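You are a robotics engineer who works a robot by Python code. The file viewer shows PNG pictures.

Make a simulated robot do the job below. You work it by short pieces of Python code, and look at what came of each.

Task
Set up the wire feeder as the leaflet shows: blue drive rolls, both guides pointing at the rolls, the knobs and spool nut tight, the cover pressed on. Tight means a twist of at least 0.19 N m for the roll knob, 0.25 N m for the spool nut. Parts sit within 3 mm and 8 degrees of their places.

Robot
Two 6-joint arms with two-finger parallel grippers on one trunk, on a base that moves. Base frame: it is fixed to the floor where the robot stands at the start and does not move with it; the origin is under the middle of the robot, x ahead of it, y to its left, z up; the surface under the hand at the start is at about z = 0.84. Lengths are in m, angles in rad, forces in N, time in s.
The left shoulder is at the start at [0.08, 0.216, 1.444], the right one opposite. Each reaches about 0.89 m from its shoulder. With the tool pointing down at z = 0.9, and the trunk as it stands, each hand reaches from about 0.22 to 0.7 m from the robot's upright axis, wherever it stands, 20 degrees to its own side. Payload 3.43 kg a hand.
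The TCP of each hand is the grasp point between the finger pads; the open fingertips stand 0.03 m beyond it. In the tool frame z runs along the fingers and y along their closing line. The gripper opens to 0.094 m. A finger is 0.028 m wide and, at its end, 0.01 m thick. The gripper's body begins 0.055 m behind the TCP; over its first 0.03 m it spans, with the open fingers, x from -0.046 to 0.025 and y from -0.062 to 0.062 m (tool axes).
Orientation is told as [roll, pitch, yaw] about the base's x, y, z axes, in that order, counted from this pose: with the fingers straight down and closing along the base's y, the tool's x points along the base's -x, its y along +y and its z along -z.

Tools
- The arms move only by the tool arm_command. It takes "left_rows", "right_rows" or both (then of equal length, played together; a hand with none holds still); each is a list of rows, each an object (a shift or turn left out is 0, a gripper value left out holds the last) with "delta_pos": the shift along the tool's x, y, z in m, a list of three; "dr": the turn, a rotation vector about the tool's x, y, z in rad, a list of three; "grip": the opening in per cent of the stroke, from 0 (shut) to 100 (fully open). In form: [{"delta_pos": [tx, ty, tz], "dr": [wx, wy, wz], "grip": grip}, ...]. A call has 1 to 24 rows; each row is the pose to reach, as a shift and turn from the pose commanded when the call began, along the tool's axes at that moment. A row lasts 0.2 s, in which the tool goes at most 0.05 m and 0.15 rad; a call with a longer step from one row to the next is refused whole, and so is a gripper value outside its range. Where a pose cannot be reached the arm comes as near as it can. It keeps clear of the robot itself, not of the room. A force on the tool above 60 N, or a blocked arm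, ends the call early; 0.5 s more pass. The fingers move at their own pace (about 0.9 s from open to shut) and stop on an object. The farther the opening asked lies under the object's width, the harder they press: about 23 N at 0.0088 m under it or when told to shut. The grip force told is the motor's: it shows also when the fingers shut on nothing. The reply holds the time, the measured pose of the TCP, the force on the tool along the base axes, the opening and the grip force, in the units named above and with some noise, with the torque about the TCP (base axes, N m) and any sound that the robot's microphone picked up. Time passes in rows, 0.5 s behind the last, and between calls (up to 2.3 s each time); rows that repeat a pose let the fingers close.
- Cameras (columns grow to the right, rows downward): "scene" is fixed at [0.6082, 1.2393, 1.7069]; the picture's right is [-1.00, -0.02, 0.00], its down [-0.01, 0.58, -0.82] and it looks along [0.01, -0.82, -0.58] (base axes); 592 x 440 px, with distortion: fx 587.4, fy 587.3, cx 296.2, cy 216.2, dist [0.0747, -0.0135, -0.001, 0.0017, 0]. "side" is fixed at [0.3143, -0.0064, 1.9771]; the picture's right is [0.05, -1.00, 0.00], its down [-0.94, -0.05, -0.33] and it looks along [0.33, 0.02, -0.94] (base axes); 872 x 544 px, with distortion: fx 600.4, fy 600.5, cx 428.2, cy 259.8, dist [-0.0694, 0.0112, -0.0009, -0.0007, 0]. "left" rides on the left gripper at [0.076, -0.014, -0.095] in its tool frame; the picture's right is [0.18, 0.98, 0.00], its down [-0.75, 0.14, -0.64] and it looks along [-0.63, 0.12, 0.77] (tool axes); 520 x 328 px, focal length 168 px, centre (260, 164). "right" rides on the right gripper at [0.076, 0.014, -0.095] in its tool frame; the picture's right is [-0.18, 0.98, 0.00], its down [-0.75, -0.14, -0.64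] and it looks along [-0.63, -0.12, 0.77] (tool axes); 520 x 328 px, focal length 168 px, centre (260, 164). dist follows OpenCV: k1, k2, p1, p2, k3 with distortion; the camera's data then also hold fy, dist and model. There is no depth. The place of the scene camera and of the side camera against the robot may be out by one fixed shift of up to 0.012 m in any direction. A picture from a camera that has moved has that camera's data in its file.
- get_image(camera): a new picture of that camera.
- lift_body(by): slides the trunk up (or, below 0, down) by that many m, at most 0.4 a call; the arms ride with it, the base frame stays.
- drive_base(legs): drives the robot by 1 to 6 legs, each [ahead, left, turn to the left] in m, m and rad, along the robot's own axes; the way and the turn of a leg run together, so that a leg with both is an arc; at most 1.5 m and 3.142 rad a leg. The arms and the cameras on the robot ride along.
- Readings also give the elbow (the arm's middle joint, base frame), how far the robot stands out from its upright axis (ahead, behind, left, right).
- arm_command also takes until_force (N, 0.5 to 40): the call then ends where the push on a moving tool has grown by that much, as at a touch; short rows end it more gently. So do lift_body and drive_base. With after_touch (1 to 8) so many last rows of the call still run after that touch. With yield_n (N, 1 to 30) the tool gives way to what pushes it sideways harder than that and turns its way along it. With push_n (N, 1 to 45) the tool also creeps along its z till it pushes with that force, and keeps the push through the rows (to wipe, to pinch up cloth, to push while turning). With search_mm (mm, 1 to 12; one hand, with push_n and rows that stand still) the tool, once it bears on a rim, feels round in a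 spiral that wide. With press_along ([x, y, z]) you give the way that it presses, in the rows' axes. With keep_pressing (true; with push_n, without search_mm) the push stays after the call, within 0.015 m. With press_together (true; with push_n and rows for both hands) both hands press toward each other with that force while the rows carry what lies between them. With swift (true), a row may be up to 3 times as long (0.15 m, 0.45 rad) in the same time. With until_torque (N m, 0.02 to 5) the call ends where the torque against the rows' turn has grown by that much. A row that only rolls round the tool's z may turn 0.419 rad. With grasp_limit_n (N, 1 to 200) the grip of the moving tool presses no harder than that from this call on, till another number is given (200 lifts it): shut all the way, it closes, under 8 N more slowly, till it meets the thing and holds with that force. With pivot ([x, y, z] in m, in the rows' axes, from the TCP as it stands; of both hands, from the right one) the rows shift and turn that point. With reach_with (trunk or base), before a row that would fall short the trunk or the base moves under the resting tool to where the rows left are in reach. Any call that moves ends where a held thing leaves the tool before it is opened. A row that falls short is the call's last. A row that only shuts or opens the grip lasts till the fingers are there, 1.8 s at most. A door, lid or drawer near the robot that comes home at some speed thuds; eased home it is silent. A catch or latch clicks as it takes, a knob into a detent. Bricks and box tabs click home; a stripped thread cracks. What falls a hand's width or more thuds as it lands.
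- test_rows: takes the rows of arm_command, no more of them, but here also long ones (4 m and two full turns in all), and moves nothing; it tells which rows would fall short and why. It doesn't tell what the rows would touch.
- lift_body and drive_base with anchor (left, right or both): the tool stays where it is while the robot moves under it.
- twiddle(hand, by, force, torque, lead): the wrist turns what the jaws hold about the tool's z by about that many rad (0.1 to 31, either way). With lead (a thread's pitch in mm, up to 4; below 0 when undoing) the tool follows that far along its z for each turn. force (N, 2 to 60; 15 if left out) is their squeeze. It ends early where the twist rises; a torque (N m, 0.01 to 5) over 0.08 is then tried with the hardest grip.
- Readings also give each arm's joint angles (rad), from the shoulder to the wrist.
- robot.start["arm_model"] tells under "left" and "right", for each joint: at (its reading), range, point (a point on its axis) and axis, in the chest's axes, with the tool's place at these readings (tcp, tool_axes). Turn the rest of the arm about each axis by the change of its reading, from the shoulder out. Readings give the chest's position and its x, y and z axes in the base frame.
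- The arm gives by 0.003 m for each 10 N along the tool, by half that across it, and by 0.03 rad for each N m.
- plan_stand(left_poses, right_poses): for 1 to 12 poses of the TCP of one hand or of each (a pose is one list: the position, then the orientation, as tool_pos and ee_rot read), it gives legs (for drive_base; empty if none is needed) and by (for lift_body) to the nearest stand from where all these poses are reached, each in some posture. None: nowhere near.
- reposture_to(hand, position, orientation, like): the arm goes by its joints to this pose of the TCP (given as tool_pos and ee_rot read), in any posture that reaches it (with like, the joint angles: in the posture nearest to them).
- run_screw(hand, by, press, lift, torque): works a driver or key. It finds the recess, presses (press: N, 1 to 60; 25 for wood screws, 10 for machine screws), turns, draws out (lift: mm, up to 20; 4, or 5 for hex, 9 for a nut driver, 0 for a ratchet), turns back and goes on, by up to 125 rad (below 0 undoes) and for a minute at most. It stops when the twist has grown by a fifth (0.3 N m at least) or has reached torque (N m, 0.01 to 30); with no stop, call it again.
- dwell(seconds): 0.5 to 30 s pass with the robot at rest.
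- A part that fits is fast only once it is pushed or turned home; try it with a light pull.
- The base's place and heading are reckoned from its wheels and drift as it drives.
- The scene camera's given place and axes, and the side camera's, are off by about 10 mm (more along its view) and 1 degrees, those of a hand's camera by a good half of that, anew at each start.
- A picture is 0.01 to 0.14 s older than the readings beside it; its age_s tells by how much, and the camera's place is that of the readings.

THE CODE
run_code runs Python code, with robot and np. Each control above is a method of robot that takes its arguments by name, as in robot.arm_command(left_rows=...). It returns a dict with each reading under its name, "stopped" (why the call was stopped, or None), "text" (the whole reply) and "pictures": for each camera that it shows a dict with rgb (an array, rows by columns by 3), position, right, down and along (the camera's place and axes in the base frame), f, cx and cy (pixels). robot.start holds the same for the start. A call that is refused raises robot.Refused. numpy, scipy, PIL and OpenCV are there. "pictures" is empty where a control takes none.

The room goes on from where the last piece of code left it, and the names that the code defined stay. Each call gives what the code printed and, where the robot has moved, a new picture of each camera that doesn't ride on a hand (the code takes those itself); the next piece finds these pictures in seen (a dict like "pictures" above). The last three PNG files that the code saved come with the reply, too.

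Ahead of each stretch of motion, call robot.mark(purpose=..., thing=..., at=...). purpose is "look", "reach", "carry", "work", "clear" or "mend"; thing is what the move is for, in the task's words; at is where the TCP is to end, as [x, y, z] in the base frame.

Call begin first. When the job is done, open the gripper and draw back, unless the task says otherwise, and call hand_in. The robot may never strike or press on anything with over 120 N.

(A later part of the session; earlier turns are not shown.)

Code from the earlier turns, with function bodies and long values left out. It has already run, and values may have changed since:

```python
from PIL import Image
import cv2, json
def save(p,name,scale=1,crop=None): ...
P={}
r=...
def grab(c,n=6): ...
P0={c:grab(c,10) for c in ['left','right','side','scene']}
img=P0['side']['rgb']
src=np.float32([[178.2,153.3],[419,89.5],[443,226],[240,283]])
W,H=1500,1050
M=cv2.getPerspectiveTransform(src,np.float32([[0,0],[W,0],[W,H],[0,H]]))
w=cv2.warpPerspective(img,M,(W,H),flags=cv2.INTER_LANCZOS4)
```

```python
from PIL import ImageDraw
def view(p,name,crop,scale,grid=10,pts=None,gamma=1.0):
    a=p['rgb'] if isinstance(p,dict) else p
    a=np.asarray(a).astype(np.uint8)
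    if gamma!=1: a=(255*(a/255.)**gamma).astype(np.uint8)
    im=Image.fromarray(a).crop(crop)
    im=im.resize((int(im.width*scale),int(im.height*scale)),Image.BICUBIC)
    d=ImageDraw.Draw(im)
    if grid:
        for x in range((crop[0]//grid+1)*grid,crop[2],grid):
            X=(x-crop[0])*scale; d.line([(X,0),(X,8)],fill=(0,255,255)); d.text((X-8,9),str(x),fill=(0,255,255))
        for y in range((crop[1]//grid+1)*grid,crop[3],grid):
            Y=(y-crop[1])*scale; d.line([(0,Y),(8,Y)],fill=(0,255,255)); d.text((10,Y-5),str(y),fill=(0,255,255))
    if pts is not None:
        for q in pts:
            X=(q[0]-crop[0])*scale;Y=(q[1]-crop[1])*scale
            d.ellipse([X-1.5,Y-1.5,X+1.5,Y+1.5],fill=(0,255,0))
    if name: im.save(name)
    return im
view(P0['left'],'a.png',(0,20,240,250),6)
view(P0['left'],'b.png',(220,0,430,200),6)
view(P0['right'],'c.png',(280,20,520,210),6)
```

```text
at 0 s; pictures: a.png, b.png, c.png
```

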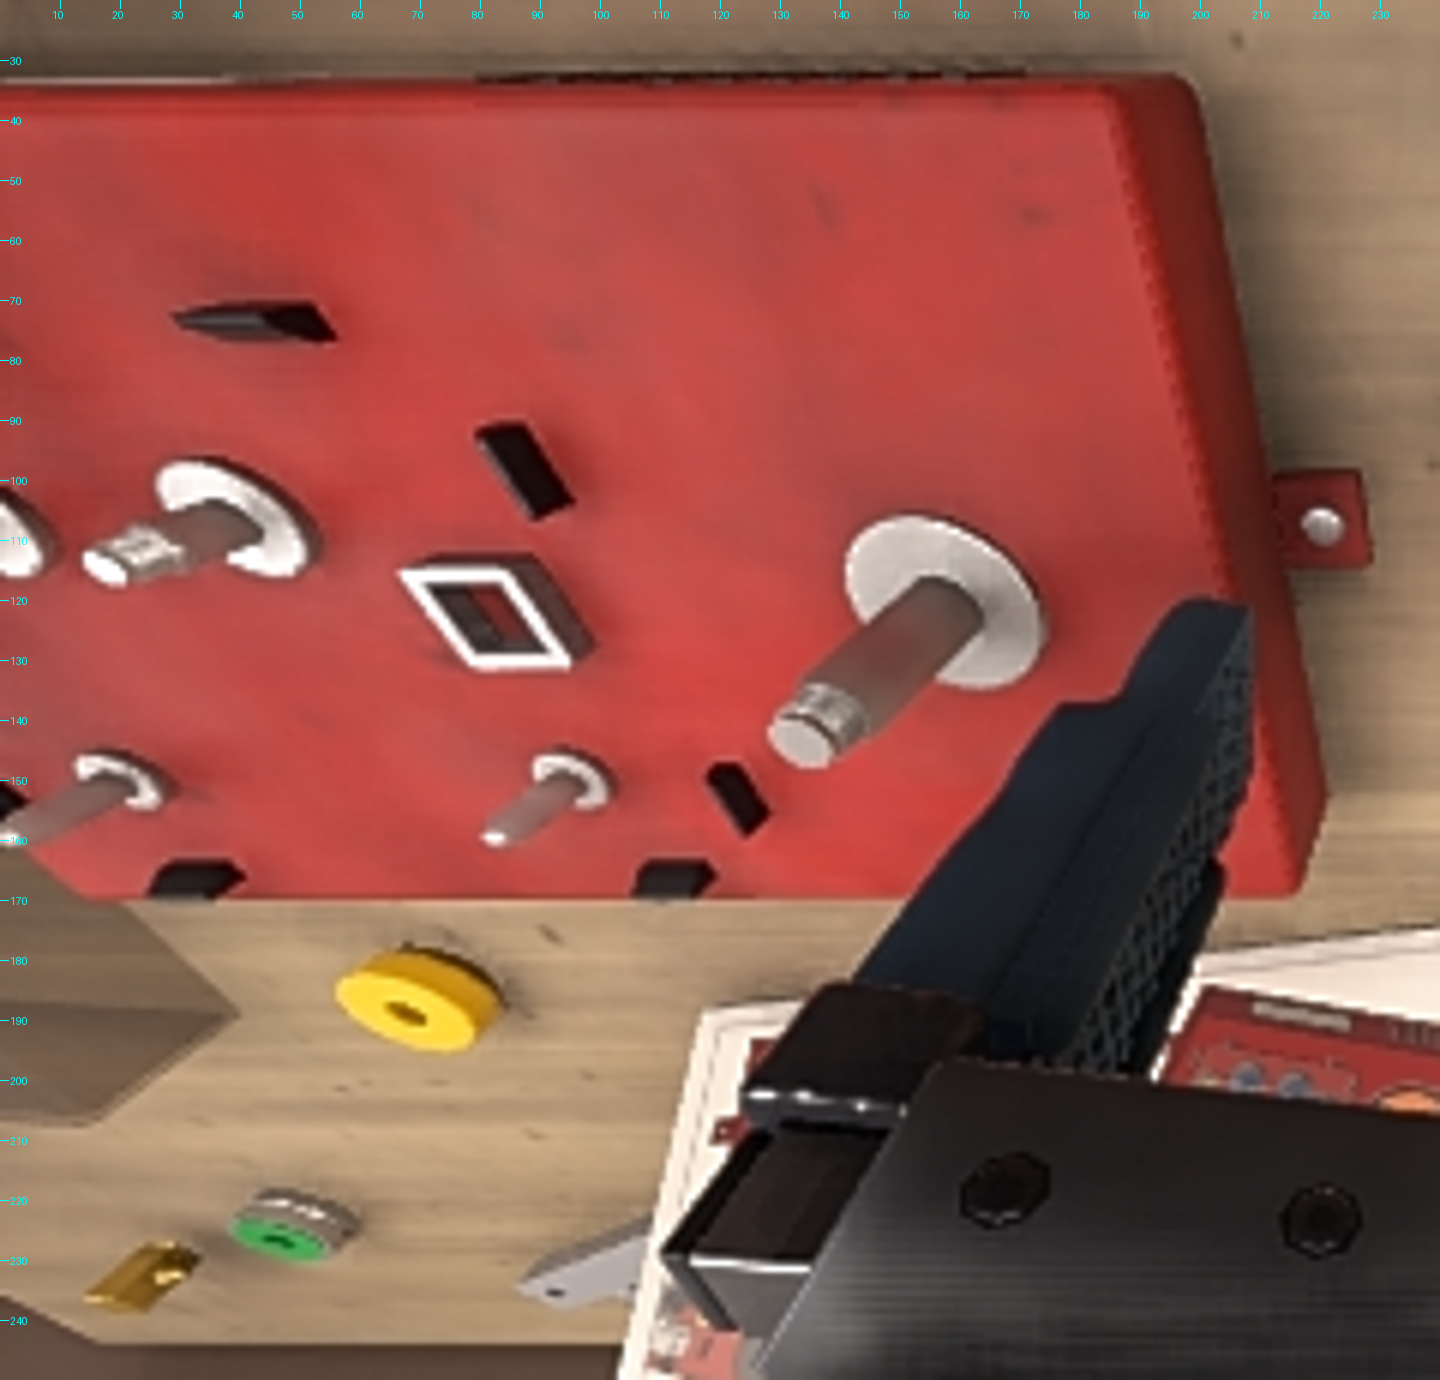

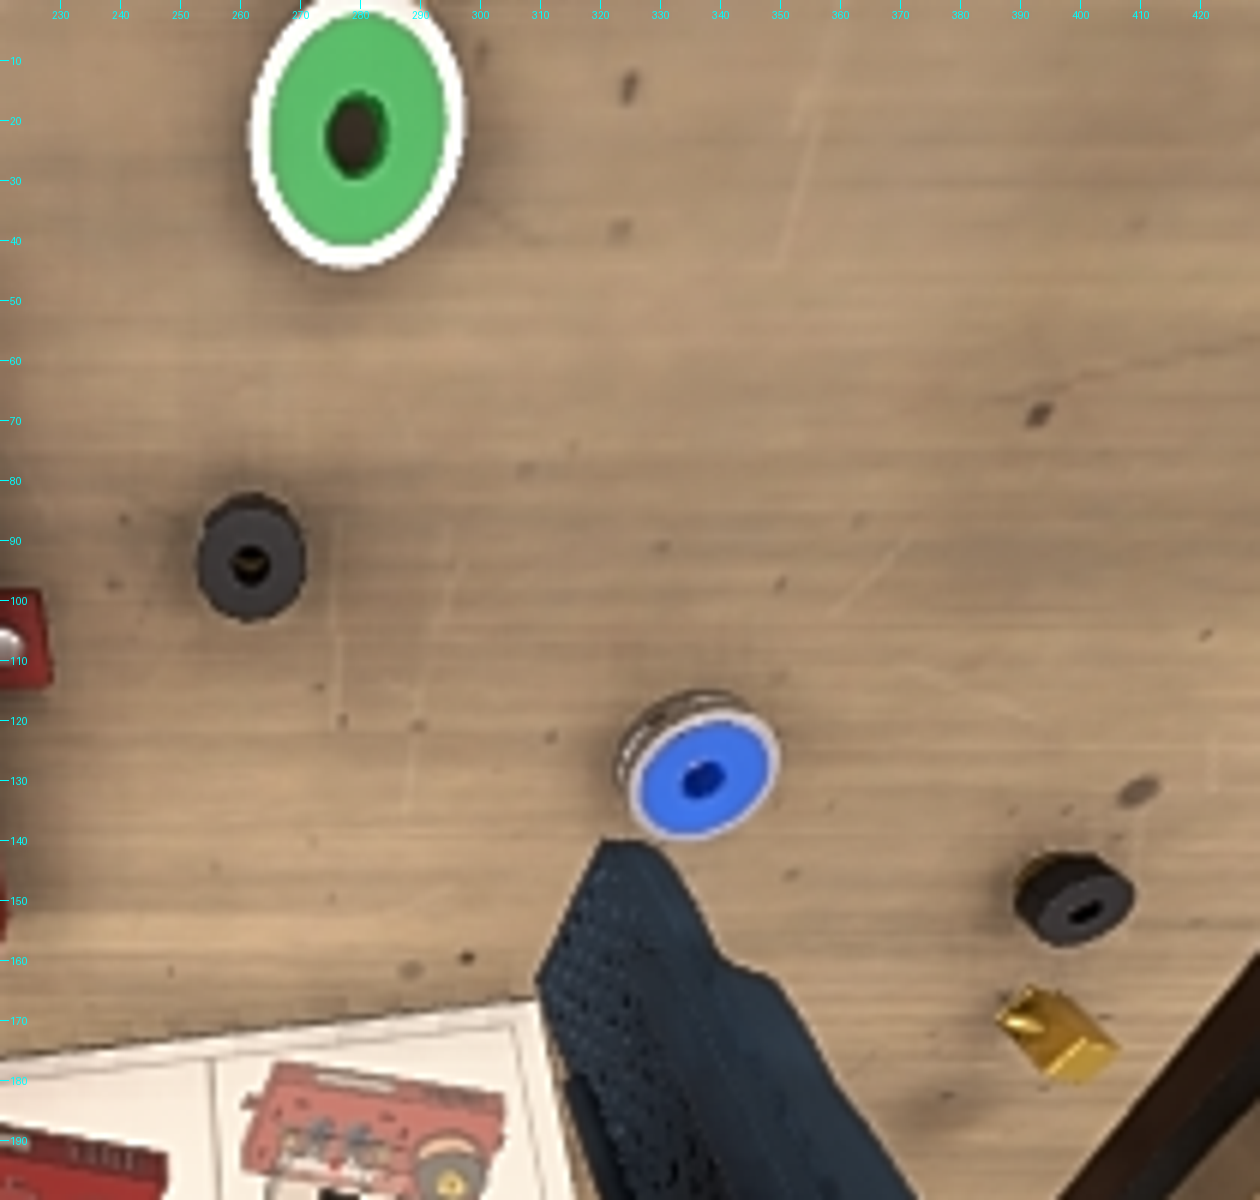

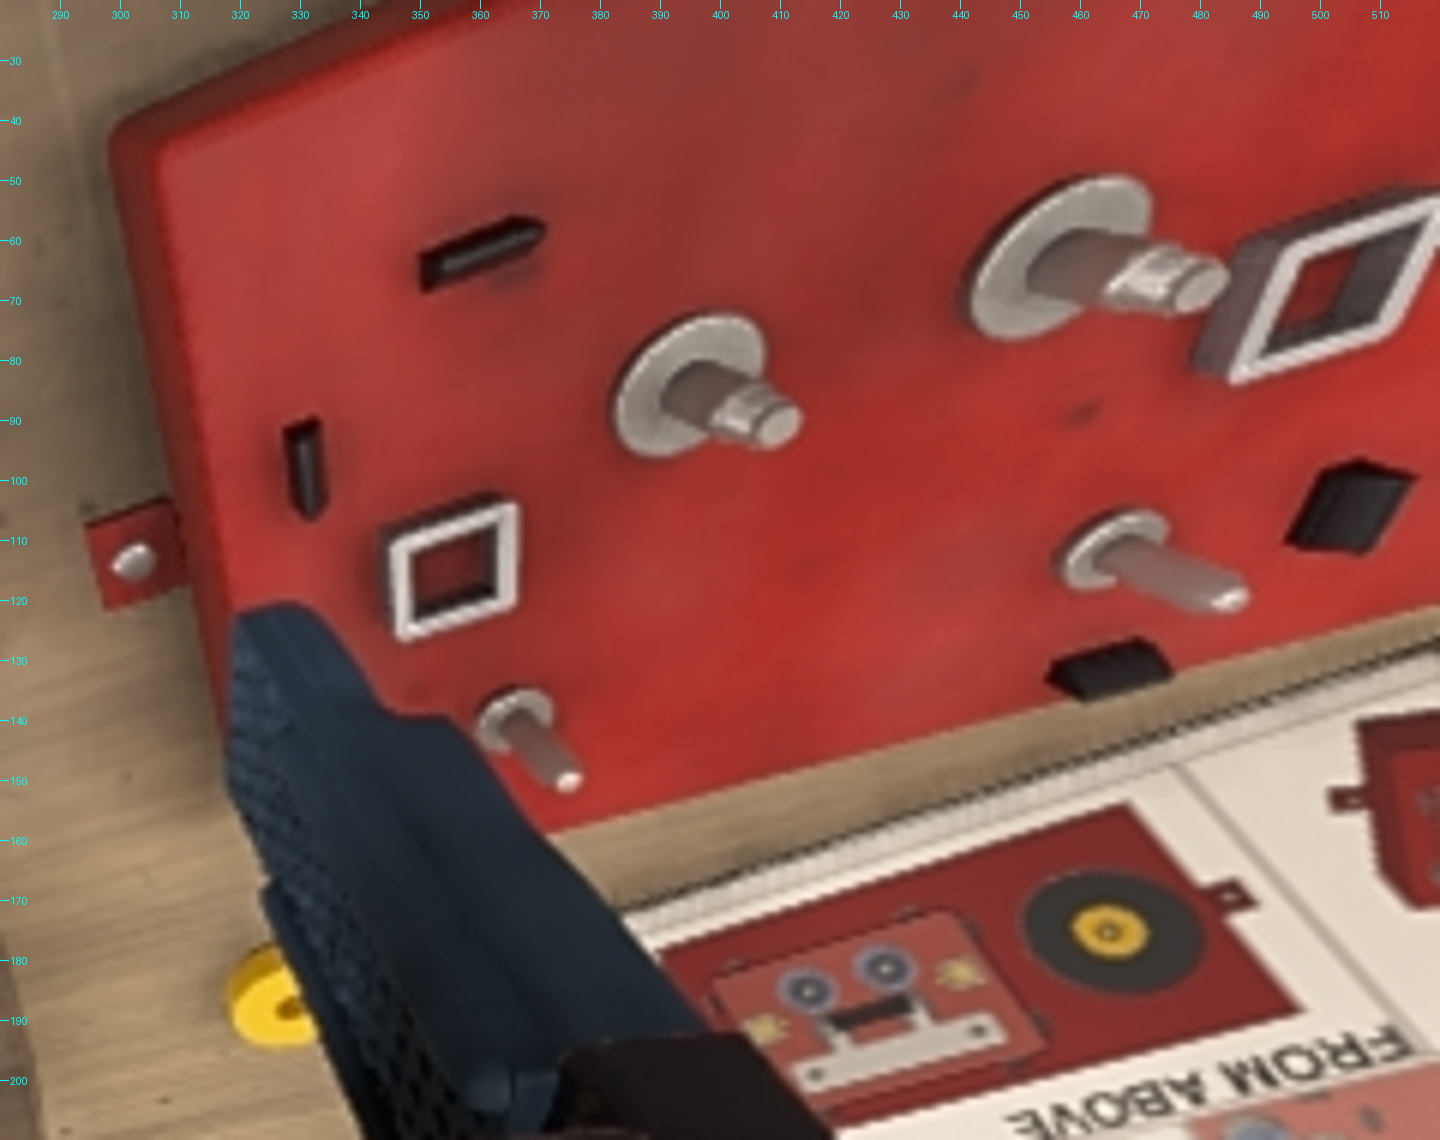

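```python
from scipy.spatial.transform import Rotation as Rot
from scipy.optimize import least_squares
R0=np.diag([-1.,1,-1])
def Rtool(e): return Rot.from_euler('xyz',e).as_matrix()@R0
def camRT(p):
    R=np.array([p['right'],p['down'],p['along']]).T
    u,s,vt=np.linalg.svd(R); return u@vt,np.array(p['position'],float)
def camcorr(p,cal):
    R,t=camRT(p)
    return R@Rot.from_rotvec(cal[3:6]).as_matrix(), t+R@cal[:3]
def proj_(p,cal,X):
    R,t=camcorr(p,cal)
    Y=(np.atleast_2d(X)-t)@R
    x=Y[:,0]/Y[:,2]; y=Y[:,1]/Y[:,2]
    if 'dist' in p:
        k1,k2,p1,p2,k3=p['dist']; r2=x*x+y*y; k=1+k1*r2+k2*r2*r2
        x,y=x*k+2*p1*x*y+p2*(r2+2*x*x), y*k+p1*(r2+2*y*y)+2*p2*x*y
    return np.stack([p['f']*x+p['cx'],p.get('fy',p['f'])*y+p['cy']],1)
def ray_(p,cal,uv):
    R,t=camcorr(p,cal)
    x=(uv[0]-p['cx'])/p['f']; y=(uv[1]-p['cy'])/p.get('fy',p['f'])
    if 'dist' in p:
        x,y=cv2.undistortPoints(np.array([[[x,y]]]),np.eye(3),np.array(p['dist']))[0,0]
    d=R@np.array([x,y,1.]); return t,d/np.linalg.norm(d)
CAL={c:np.zeros(6) for c in P0}
for c in P0: P0[c]['cam']=c
def proj(p,X): return proj_(p,CAL[p['cam']],X)
def onz(p,uv,z):
    t,d=ray_(p,CAL[p['cam']],uv); return t+d*(z-t[2])/d[2]
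OBS=[]
def add(p,d,s=0.4):
    for k,v in d.items(): OBS.append((p,k,np.array(v,float),s))
add(P0['left'],dict(spF=(157.5,120.2),spT=(133.5,143.7),rLF=(38.7,106.3),rLT=(17.5,114.3),sL=(81.2,123.3),pLT=(82.2,159.5),pLF=(95,150.2),pRF=(19.7,150.3),pRT=(1.3,159.3),scL=(220.3,107.5),nut=(67.5,188.8),gR=(46.5,226.7),barR=(92.5,235.5),gL=(279.5,22.3),k1=(261.8,94.2),bL=(337.3,129.8),k2=(400.8,151.7),guL=(400.8,177),t1=(393.2,68.8),t2=(409.7,131.8),t3=(297.8,159.7),t4=(288.5,161.7),t5=(324.8,14.5)))
add(P0['right'],dict(rRF=(395,84),rRT=(409.8,90.7),rLF=(457,62.8),rLT=(479.8,68),sR=(355.8,115.7),sL=(502.8,68.3),pRT=(374.7,149.8),pRF=(365.8,140),pLT=(484.8,119.7),pLF=(465.8,111.7),scR=(302.2,113.5),nut=(328.5,188.2)))
add(P0['scene'],dict(spF=(316.3,225.8),spT=(316.3,207),rRF=(308.3,181),rRT=(308.5,173.8),rLT=(313,185),sL=(308.2,201.3),sR=(297.8,172.3),pLF=(289.3,201.5),pLT=(289.2,193.3),pRF=(282,178),pRT=(281.8,170),scL=(322.5,261.2),nut=(234.3,183.5),bR=(200.3,138.7),barR=(156.3,176.7),k1=(339,273.5),gL=(374.7,276.2),bL=(326,317),k2=(318.5,365.5),guL=(292.5,375.8),spool=(203,360),t1=(373.3,337.7),t2=(334.8,375.3),t3=(286.5,309.7),t4=(282.7,304.2),t5=(384.3,297.3)))
add(P0['side'],dict(spF=(359.3,319.2),spT=(355.8,312),rLF=(434.5,319.2),rRF=(464.7,314.7),sL=(410.5,311.3),sR=(485.2,300.8),pLF=(415,287.8),pRF=(473.8,279.7),scL=(324,330.5),scR=(510.7,303.7),nut=(487.3,223.3),gR=(556.2,145.7),bR=(613,172.2),barR=(509,131),spool=(174.4,209.2),guL=(153.2,288),k2=(165,312.6),k1=(291.2,345.2),gL=(284.4,386.2),t1=(202.4,373.4),t2=(163.2,330)))
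PT={}
def tri(k):
    A=np.zeros((3,3));b=np.zeros(3)
    for p,kk,uv,s in OBS:
        if kk==k:
            t,d=ray_(p,CAL[p['cam']],uv); M=np.eye(3)-np.outer(d,d); A+=M;b+=M@t
    return np.linalg.solve(A+1e-9*np.eye(3),b)
EXTRA=[]
def BA(verbose=True):
    keys=sorted({o[1] for o in OBS if sum(q[1]==o[1] for q in OBS)>1})
    cams=['left','right','side','scene']
    x0=np.concatenate([CAL[c] for c in cams]+[PT.get(k,tri(k)) for k in keys])
    groups={}
    for o in OBS:
        if o[1] in keys: groups.setdefault(id(o[0]),[]).append(o)
    def unpack(x):
        return {c:x[6*i:6*i+6] for i,c in enumerate(cams)},{k:x[24+3*i:27+3*i] for i,k in enumerate(keys)}
    def f(x):
        cal,pt=unpack(x); r=[]
        for g in groups.values():
            p=g[0][0]
            r.append(((proj_(p,cal[p['cam']],np.array([pt[o[1]] for o in g]))-np.array([o[2] for o in g]))/np.array([o[3] for o in g])[:,None]).ravel())
        for c in cams:
            s=(0.004,0.007) if c in('left','right') else (0.012,0.012)
            r.append(cal[c][:3]/s[0]); r.append(cal[c][3:]/s[1])
        for grp in [[k for k in keys if k[0]=='t'],['gL','gR','bL','bR'],['k1','k2'],['rLF','rRF'],['rLT','rRT'],['sL','sR'],['pLT','pRT'],['pLF','pRF'],['scL','scR']]:
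            z=np.array([pt[k][2] for k in grp]); r.append((z-z.mean())/0.0002)
        for a in ['sp','rL','rR','pL','pR']: r.append((pt[a+'F'][:2]-pt[a+'T'][:2])/0.0002)
        for e in EXTRA: r.append(np.atleast_1d(e(cal,pt)))
        return np.concatenate(r)
    s=least_squares(f,x0,loss='soft_l1',x_scale=0.001)
    cal,pt=unpack(s.x); CAL.update(cal); PT.update(pt)
    if verbose:
        print('cost',s.cost,len(s.fun))
        for c in cams: print(c,np.round(CAL[c][:3]*1000,1),np.round(np.degrees(CAL[c][3:]),2))
        for k in keys: print(k,np.round(PT[k],4),[ (o[0]['cam'][:2],np.round(proj(o[0],PT[k])[0]-o[2],1).tolist()) for o in OBS if o[1]==k and np.abs(proj(o[0],PT[k])[0]-o[2]).max()>0.6])
BA()
```

```text
cost 13.07380339342281 221
left [-1.2  0.9 -3.9] [ 0.23 -0.35 -0.09]
right [ 0.9 -3.   2.4] [ 0.14  0.42 -0.21]
side [-0.7 -9.2  2.5] [ 0.05 -0.2   0.33]
scene [-3.5 -2.1 -4.3] [-0.44  0.07  0.76]
bL [0.5684 0.3973 0.8582] []
bR [ 0.9294 -0.3611  0.8582] []
barR [ 1.0196 -0.1428  0.8569] []
gL [0.4586 0.2737 0.8582] []
gR [ 0.9873 -0.2433  0.8582] []
guL [0.6331 0.5533 0.8702] []
k1 [0.5357 0.2688 0.8614] []
k2 [0.5864 0.5231 0.8614] []
nut [ 0.8002 -0.0983  0.8618] []
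pLF [0.6482 0.0396 0.8964] []
pLT [0.6482 0.0396 0.919 ] []
pRF [ 0.6691 -0.0704  0.8963] []
pRT [ 0.6691 -0.0704  0.919 ] []
rLF [5.894e-01 3.000e-04 8.964e-01] []
rLT [5.895e-01 2.000e-04 9.196e-01] []
rRF [ 0.5999 -0.0548  0.8964] []
rRT [ 0.5999 -0.0548  0.9195] []
sL [0.6016 0.0451 0.9003] []
sR [ 0.6278 -0.0924  0.9003] []
scL [0.5699 0.2117 0.8487] []
scR [ 0.6379 -0.1462  0.8487] []
spF [0.5834 0.1395 0.8949] [('le', [0.1, 0.6])]
spT [0.5835 0.1395 0.949 ] []
spool [0.7939 0.5326 0.8879] []
t1 [0.4767 0.4375 0.8428] []
t2 [0.5563 0.5295 0.8428] []
t3 [0.6489 0.3615 0.8428] []
t4 [0.6572 0.3453 0.8428] []
t5 [0.4423 0.324  0.8428] []
at 0 s; pictures: none, as the robot has not moved
```

```python
S=robot.start
def toolpose(r,h): return Rtool(r[h+'_ee_rot']),np.array(r[h+'_tool_pos'])
for h in ['left','right']:
    R,t=toolpose(S,h)
    Rc,tc=camRT(P0[h])
    print(h,t,R.T@(tc-t),np.round(R.T@Rc,4).T)
    if h in S['pictures']: print(S['pictures'][h]['position'])
    pts=[t+R@np.array([x,y,0.03]) for x in(-.014,.014) for y in (-.057,-.047,.047,.057)]
    uv=proj(P0[h],np.array(pts)); print(np.round(uv,1))
    view(P0[h],h[0]+'.png',(160,100,370,210),7,pts=uv,gamma=0.55)
pts=[]
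for h in ['left','right']:
    R,t=toolpose(S,h)
    pts+=[t+R@np.array([x,y,0.03]) for x in(-.014,.014) for y in (-.057,-.047,.047,.057)]
a=view(P0['scene'],None,(280,100,380,270),6,pts=proj(P0['scene'],np.array(pts)))
b=view(P0['side'],None,(280,290,330,350),8,pts=proj(P0['side'],np.array(pts)))
c=view(P0['side'],None,(505,270,555,330),8,pts=proj(P0['side'],np.array(pts)))
im=Image.new('RGB',(1000,1020)); im.paste(a,(0,0)); im.paste(b,(600,0)); im.paste(c,(600,500)); im.save('c.png')
```

```text
left [0.5444 0.27   0.9992] [ 0.07848566 -0.01428279 -0.09571433] [[ 1.849e-01  9.828e-01 -5.000e-04]
 [-7.537e-01  1.414e-01 -6.418e-01]
 [-6.307e-01  1.190e-01  7.668e-01]]
[0.4659 0.2557 1.0949]
[[198.  145.1]
 [209.1 146.8]
 [305.8 161.5]
 [315.4 163. ]
 [196.3 116.6]
 [208.8 118.8]
 [317.  137.2]
 [327.7 139.1]]
right [ 0.6005 -0.2057  0.9993] [ 0.07518666  0.01347149 -0.09628658] [[-0.1845  0.9828  0.0016]
 [-0.7539 -0.1404 -0.6419]
 [-0.6306 -0.1196  0.7668]]
[ 0.5253 -0.1924  1.0956]
[[202.2 163.3]
 [212.3 161.8]
 [314.3 147. ]
 [326.  145.2]
 [189.1 138. ]
 [200.3 136.2]
 [315.2 117.2]
 [328.6 115. ]]
at 0 s; pictures: l.png, r.png, c.png
```

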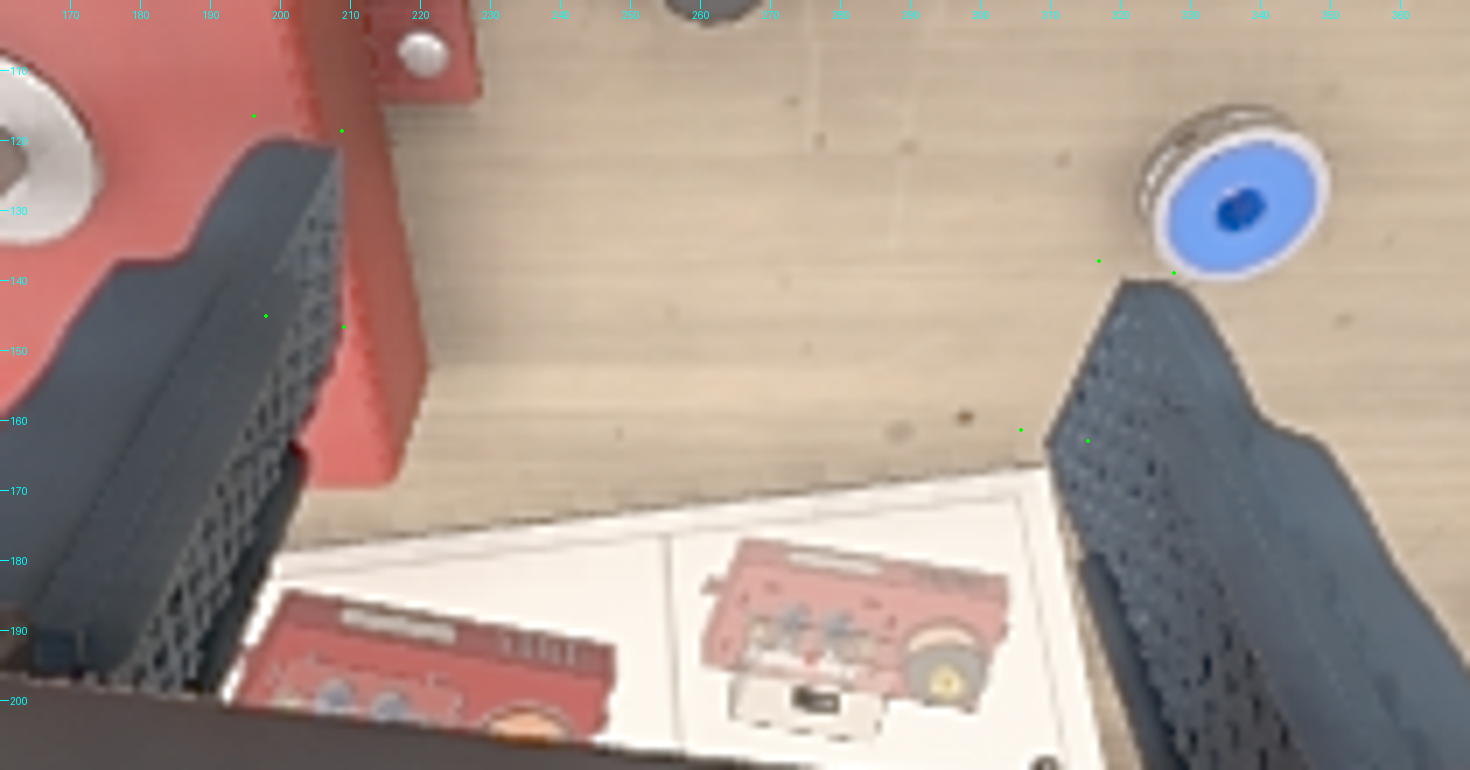

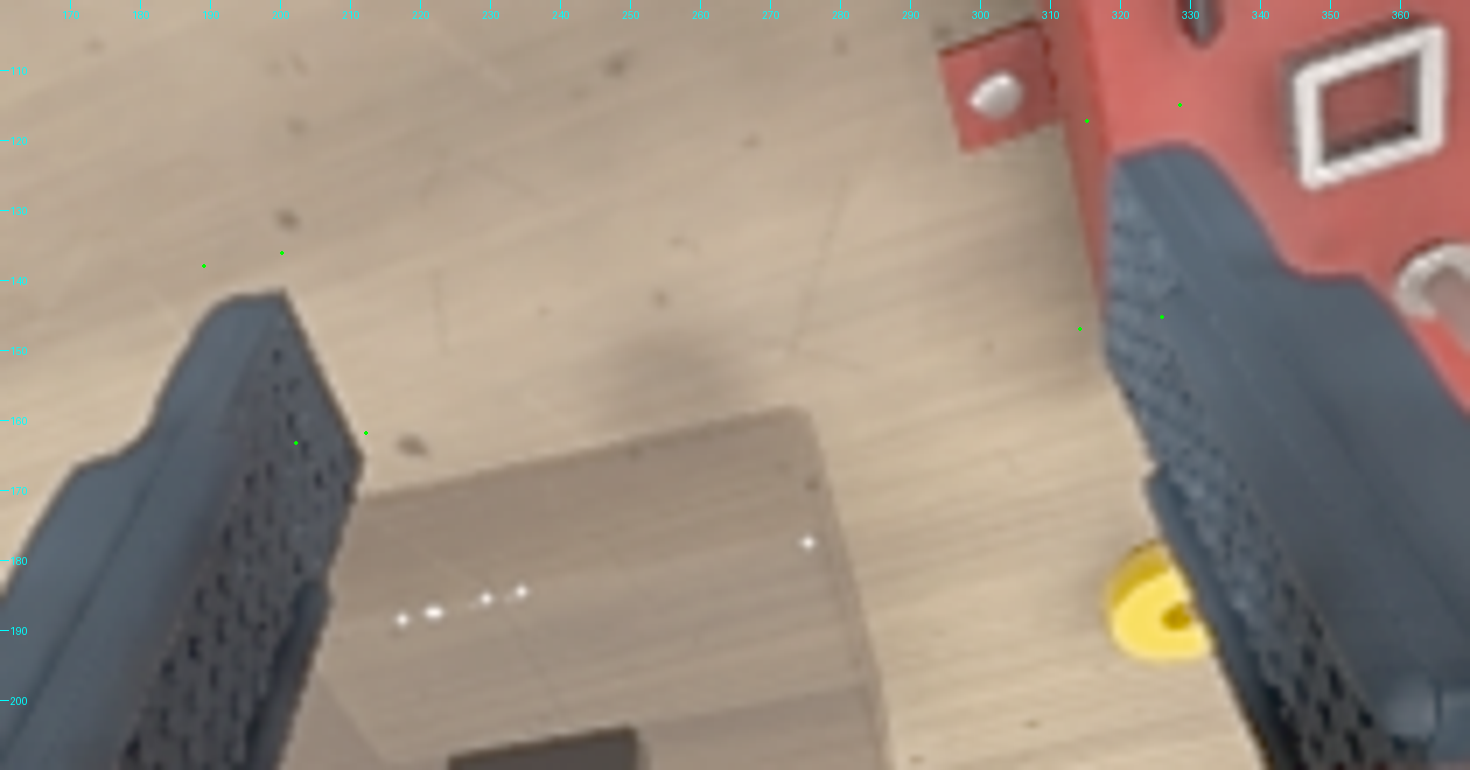

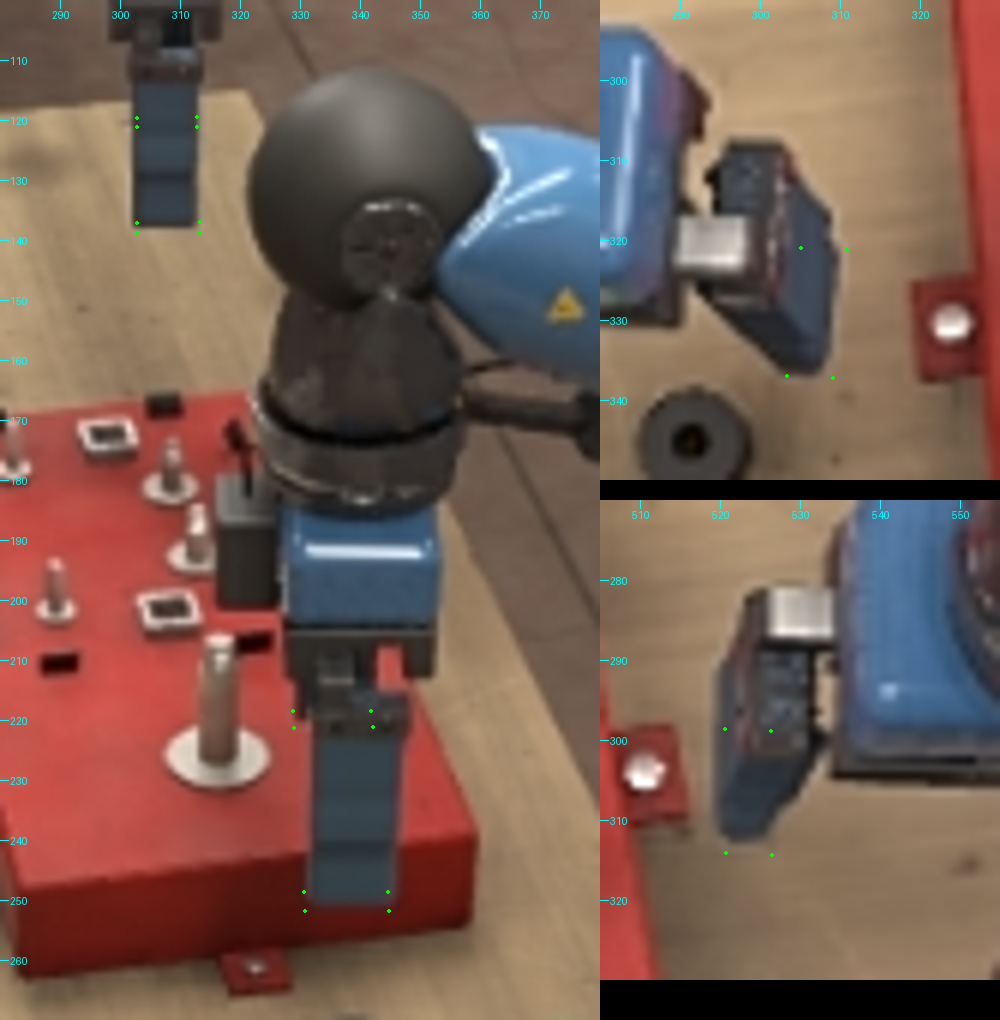

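```python
FT={'left':[((1,-1),(208.2,120.8)),((-1,-1),(208.9,147.5)),((1,1),(320.2,140)),((-1,1),(309.2,163.2))],
    'right':[((1,-1),(200.6,141.3)),((-1,-1),(211.8,165.8)),((1,1),(319,122.5)),((-1,1),(317.6,150))]}
MOUNT={'left':np.array([0.076,-0.014,-0.095]),'right':np.array([0.076,0.014,-0.095])}
for h in FT:
    R=R0; t=P0[h]['position']-R@MOUNT[h]
    def f(x):
        X=np.array([t+R@np.array([s[0]*x[6],s[1]*0.047,x[7]]) for s,_ in FT[h]])
        return np.r_[((proj_(P0[h],x[:6],X)-np.array([u for _,u in FT[h]]))/0.4).ravel(),x[:3]/0.004,x[3:6]/0.007,(x[6]-0.014)/0.001,(x[7]-0.03)/0.001]
    s=least_squares(f,np.r_[np.zeros(6),0.014,0.03],x_scale=0.001); print(h,np.round(s.x*1000,1),s.cost)
sd=P0['side'];sc=P0['scene']
zt=0.842
for n,uv in dict(tFL=(126.5,442),tFR=(720.5,354),tBR=(639,86.5),tBL=(133,152),lfBR=(443,226)).items(): print(n,onz(sd,uv,zt).round(3))
def tri2(*obs):
    A=np.zeros((3,3));b=np.zeros(3)
    for p,uv in obs:
        t,d=ray_(p,CAL[p['cam']],uv); M=np.eye(3)-np.outer(d,d); A+=M;b+=M@t
    X=np.linalg.solve(A,b); return X
print('leaf TL',tri2((sd,(178.2,153.3)),(sc,(194.5,230.5))).round(3))
print('leaf TR',tri2((sd,(419,89.5)),(sc,(159.2,124.2))).round(3))
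print('leaf BR',tri2((sd,(443,226)),(sc,(232.5,206))).round(3))
print('leaf BL',onz(sc,(281.5,317),0.845).round(3), 'foot',onz(sc,(188.5,341.5),0.845).round(3),onz(sc,(158,221),0.845).round(3))
print('barL',onz(sd,(467.2,157.7),0.8569),'guR',onz(sd,(597.5,123),0.870))
view(sd,'a.png',(300,470,560,544),5)
view(sc,'b.png',(380,0,592,440),3)
```

```text
left [-2.9 -3.1 -0.6  1.8 -2.8 -4.1 13.  29.9] 1.9679411853558963
right [-0.3 -5.3  6.1  2.5  2.7 -2.4 13.  29.5] 3.988702565803682
tFL [0.342 0.562 0.842]
tFR [ 0.555 -0.554  0.842]
tBR [ 1.16  -0.441  0.842]
tBL [0.947 0.675 0.842]
lfBR [ 0.799 -0.009  0.842]
leaf TL [0.8   0.438 1.107]
leaf TR [0.938 0.042 1.109]
leaf BR [ 0.796 -0.009  0.85 ]
leaf BL [0.658 0.384 0.845] foot [0.838 0.45  0.845] [0.978 0.05  0.845]
barL [ 0.95066102 -0.0542275   0.8569    ] guR [ 1.04044962 -0.33163523  0.87      ]
at 0 s; pictures: a.png, b.png
```

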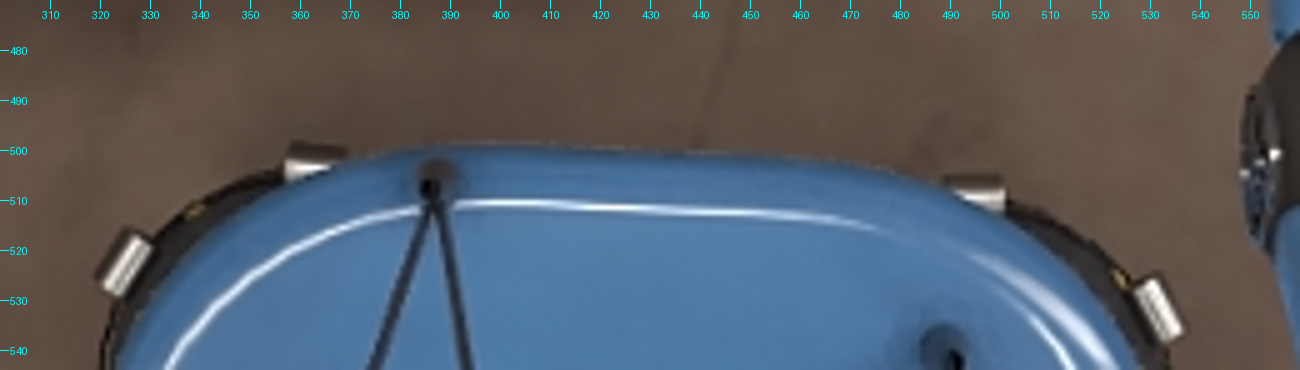

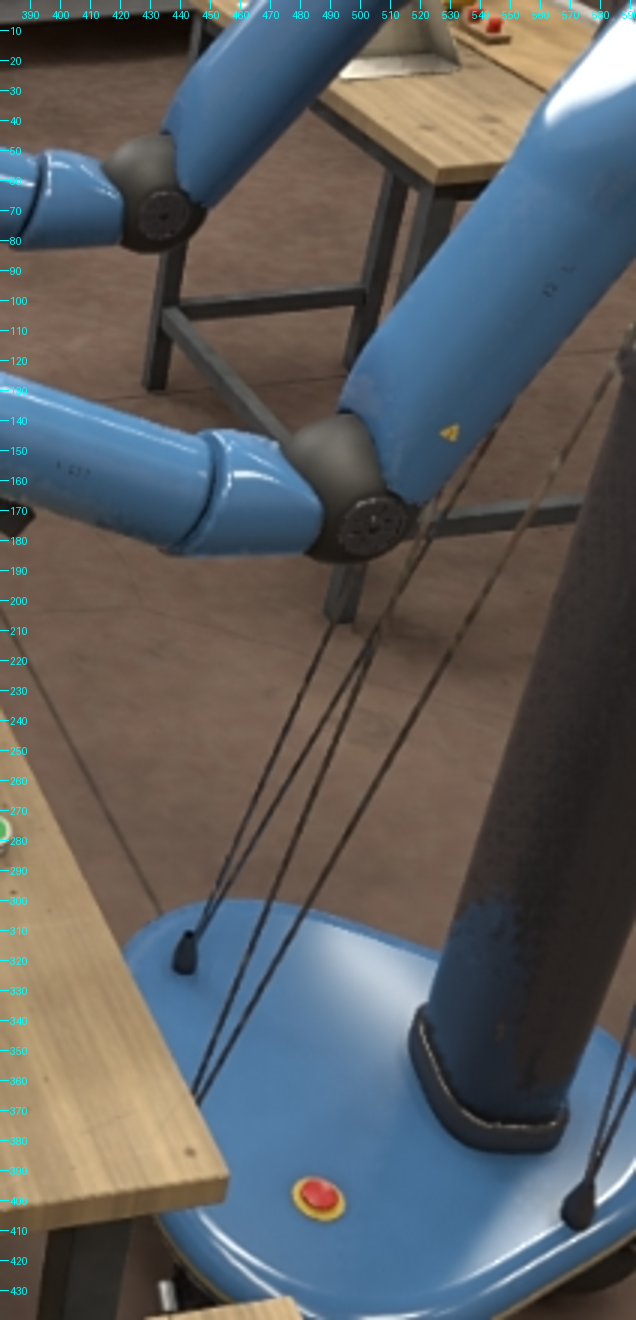

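```python
AM=S['arm_model']
def fk(h,q):
    m=AM[h]; T=np.eye(4); pts=[]
    for i in range(7):
        a=np.array(m['axis'][i]); p=np.array(m['point'][i])
        pts.append(T[:3,:3]@p+T[:3,3])
        if np.linalg.norm(a)<.5: continue
        R=Rot.from_rotvec(a/np.linalg.norm(a)*(q[i]-m['at'][i])).as_matrix()
        M=np.eye(4); M[:3,:3]=R; M[:3,3]=p-R@p; T=T@M
    return T[:3,:3]@np.array(m['tool_axes']).T, T[:3,:3]@np.array(m['tcp'])+T[:3,3], pts
m=AM['right']
# planar table: for (q2,q4) tool vertical
res=[]
for q2 in np.arange(-1.15,2.16,0.02):
    for q4 in np.arange(0.04,2.565,0.02):
        q6=-(q2+q4)
        if abs(q6)>2.0: continue
        q=[m['at'][0],q2,0,q4,0,q6,0]
        R,t,pts=fk('right',q)
        res.append((t[0]-0.0796,t[2],pts[3][0]-0.0796,pts[3][2],q2,q4))
res=np.array(res)
for dz in np.arange(-0.66,-0.2,0.03):
    s=res[np.abs(res[:,1]-dz)<0.004]
    r=np.sort(s[:,0]); r=r[r>0]
    gaps=[(round(a,2),round(b,2)) for a,b in zip(r[:-1],r[1:]) if b-a>0.04]
    print(round(dz,2),round(r.min(),3),round(r.max(),3),gaps)
print('anchorR',tri2((sd,(488,541)),(sc,(441.5,320))).round(3))
def plane(p,a,b):
    t,d1=ray_(p,CAL[p['cam']],a);_,d2=ray_(p,CAL[p['cam']],b);n=np.cross(d1,d2);return n/np.linalg.norm(n),t
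def line_at(pl1,pl2,z):
    A=np.array([pl1[0],pl2[0],[0,0,1]]);return np.linalg.solve(A,[pl1[0]@pl1[1],pl2[0]@pl2[1],z])
for a in [((386,510),(375,544)),((386,510),(393.5,544))]:
    for b in [((444,364),(545,141)),((446,367),(588,118))]:
        print(a,b,[line_at(plane(sd,*a),plane(sc,*b),z).round(3) for z in (0.3,0.84)])
for y in (0,0.05,0.08):
    t,d=ray_(sc,CAL['scene'],(570,190)); print('col',t+d*(y-t[1])/d[1])
    t,d=ray_(sc,CAL['scene'],(526,315)); print('col',t+d*(y-t[1])/d[1])
```

```text
-0.66 0.0 0.512 []
-0.63 0.005 0.538 []
-0.6 0.0 0.561 []
-0.57 0.007 0.58 []
-0.54 0.006 0.598 []
-0.51 0.004 0.614 []
-0.48 0.001 0.628 []
-0.45 0.102 0.639 [(np.float64(0.18), np.float64(0.42))]
-0.42 0.49 0.65 []
-0.39 0.538 0.659 []
-0.36 0.569 0.666 []
-0.33 0.593 0.673 []
-0.3 0.614 0.677 []
-0.27 0.632 0.681 []
-0.24 0.644 0.683 []
-0.21 0.655 0.684 []
anchorR [ 0.154 -0.161  0.282]
((386, 510), (375, 544)) ((444, 364), (545, 141)) [array([0.227, 0.106, 0.3  ]), array([0.137, 0.104, 0.84 ])]
((386, 510), (375, 544)) ((446, 367), (588, 118)) [array([0.223, 0.108, 0.3  ]), array([0.1  , 0.114, 0.84 ])]
((386, 510), (393.5, 544)) ((444, 364), (545, 141)) [array([0.23 , 0.113, 0.3  ]), array([0.095, 0.025, 0.84 ])]
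((386, 510), (393.5, 544)) ((446, 367), (588, 118)) [array([0.225, 0.111, 0.3  ]), array([0.032, 0.006, 0.84 ])]
col [-0.04329895  0.          0.90005058]
col [-0.02902727  0.          0.46901282]
col [-0.0169261   0.05        0.93270906]
col [-0.00322909  0.05        0.51902783]
col [-0.00110239  0.08        0.95230414]
col [0.01224981 0.08       0.54903685]
at 0 s; pictures: none, as the robot has not moved
```

```python
LOG=[]
def show(r,hs=('left','right')):
    LOG.append(r)
    t=r['text'].split('\n')
    skip=('elbow','stands out','chest axes')
    other=[h for h in('left','right') if h not in hs]
    print(' | '.join(l for l in t if not any(s in l for s in skip) and not any(l.startswith(o+'_') for o in other)))
robot.mark(purpose='reach',thing='blue drive rolls',at=[0.544,0.27,1.0])
r=robot.lift_body(by=0.04,anchor='left'); show(r)
th=0.188; tx,ty=0.289,-0.087
# one arc: way along the robot's own axes
c,s=np.cos(th/2),np.sin(th/2); k=(th/2)/np.sin(th/2)
leg=[k*(c*tx+s*ty),k*(-s*tx+c*ty),th]; print(leg)
if not r['stopped']:
    r=robot.drive_base(legs=[leg],anchor='left'); show(r)
```

```text
time: 1.3 | left_tool_pos: [0.5446, 0.27, 0.9989] | left_ee_rot: [0.001, 0.002, -0.001] | left_contact_force: [0.1, -0.3, 0.8] | left_ft_torque: [0.05, -0.01, 0.0] | left_width: 0.0941 | left_finger_force: 0.1 | left_joint angles: [0.117, 0.325, 0.0, 1.527, 0.0, -1.854, -0.117] | right_tool_pos: [0.6006, -0.2062, 1.0387] | right_ee_rot: [0.001, 0.0, 0.001] | right_contact_force: [0.1, 0.0, -0.9] | right_ft_torque: [0.0, 0.01, -0.01] | right_width: 0.0941 | right_finger_force: 0.0 | right_joint angles: [-0.017, 0.501, 0.0, 1.377, 0.0, -1.878, 0.017] | trunk travel left (down, up): [-0.815, 0.025] | robot x, y, heading: [-0.0001, 0.0014, 0.002] | chest position: [0.0008, 0.0007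, 1.4838]
[np.float64(0.2799702968300093), np.float64(-0.11390960492806507), 0.188]
time: 7.9 | left_tool_pos: [0.5374, 0.2663, 1.0005] | left_ee_rot: [0.003, -0.004, 0.004] | left_contact_force: [-0.1, 0.4, 1.1] | left_ft_torque: [0.0, 0.05, 0.04] | left_width: 0.0941 | left_finger_force: 0.1 | left_joint angles: [0.353, -0.265, 0.0, 2.208, -0.002, -1.937, -0.541] | right_tool_pos: [0.9136, -0.1804, 1.0384] | right_ee_rot: [0.0, 0.0, 0.19] | right_contact_force: [-0.2, -0.8, 0.3] | right_ft_torque: [0.0, 0.02, 0.0] | right_width: 0.0941 | right_finger_force: 0.1 | right_joint angles: [-0.017, 0.501, 0.0, 1.379, 0.0, -1.88, 0.017] | trunk travel left (down, up): [-0.815, 0.025] | robot x, y, heading: [0.2811, -0.0946, 0.193] | chest position: [0.2838, -0.0924, 1.4836]
at 8 s; pictures: scene, side
```

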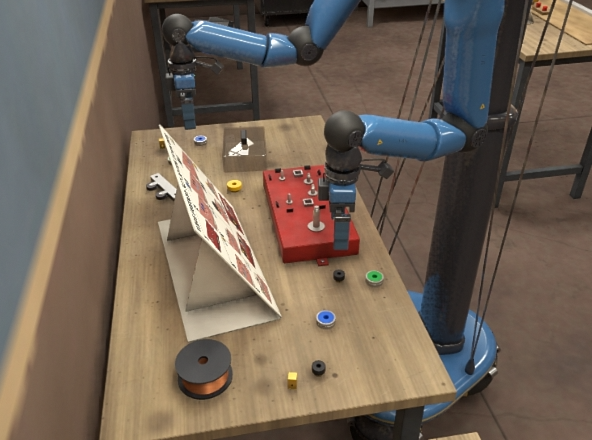

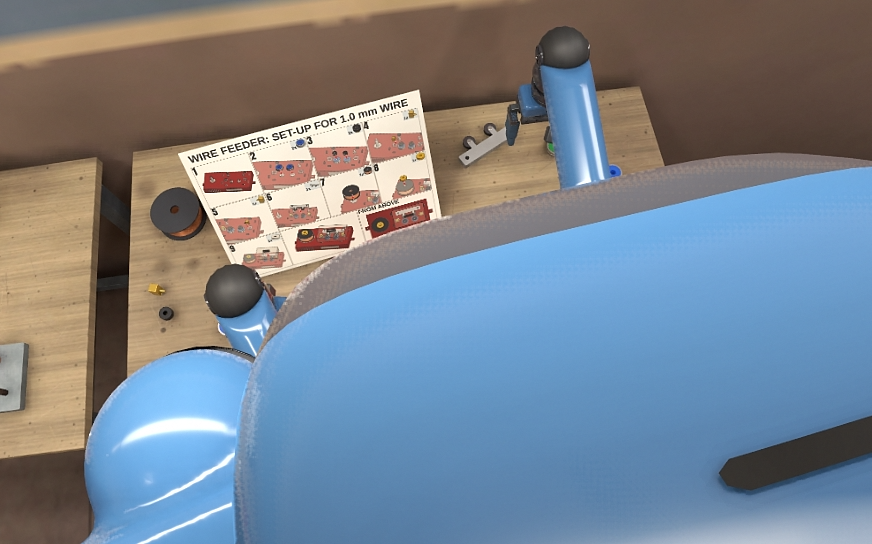

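```python
LAST={'r':r}
def snap(c,n=5):
    p=grab(c,n); p['cam']=c; p['read']=LAST['r']; return p
def mountinfo(p):
    h=p['cam']; R,t=toolpose(p['read'],h); Rc,tc=camRT(p)
    return (R.T@(tc-t)*1000).round(1), np.degrees(Rot.from_matrix(R.T@Rc).as_rotvec()).round(2)
for c in P0: P0[c]['read']=S
P1={c:snap(c) for c in ['left','right','scene']}
for h in ['left','right']:
    print(h,mountinfo(P0[h]),mountinfo(P1[h]))
    print(r[h+'_tool_pos'],r[h+'_ee_rot'],r[h+'_joint angles'])
    R,t,_=fk(h,r[h+'_joint angles']); print(np.array(r['chest position'])+np.array(r['chest axes']).T@t)
    uv=proj(P1[h],np.array(list(PT.values())))
    view(P1[h],h[0]+'.png',(0,0,520,270),3,grid=20,pts=uv)
```

```text
left (array([ 78.5, -14.3, -95.7]), array([-33.26, -27.55,  75.91])) (array([ 76.7, -15.8, -95.6]), array([-33.24, -27.49,  75.94]))
[0.5374, 0.2663, 1.0005] [0.003, -0.004, 0.004] [0.353, -0.265, 0.0, 2.208, -0.002, -1.937, -0.541]
[0.53624272 0.26476776 1.00051178]
right (array([ 75.2,  13.5, -96.3]), array([-28.88, -34.96,  96.04])) (array([ 76.3,  12.4, -96.6]), array([-29.02, -34.89,  96.05]))
[0.9136, -0.1804, 1.0384] [0.0, 0.0, 0.19] [-0.017, 0.501, 0.0, 1.379, 0.0, -1.88, 0.017]
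[ 0.91190012 -0.18199946  1.04005646]
at 8 s; pictures: l.png, r.png
```

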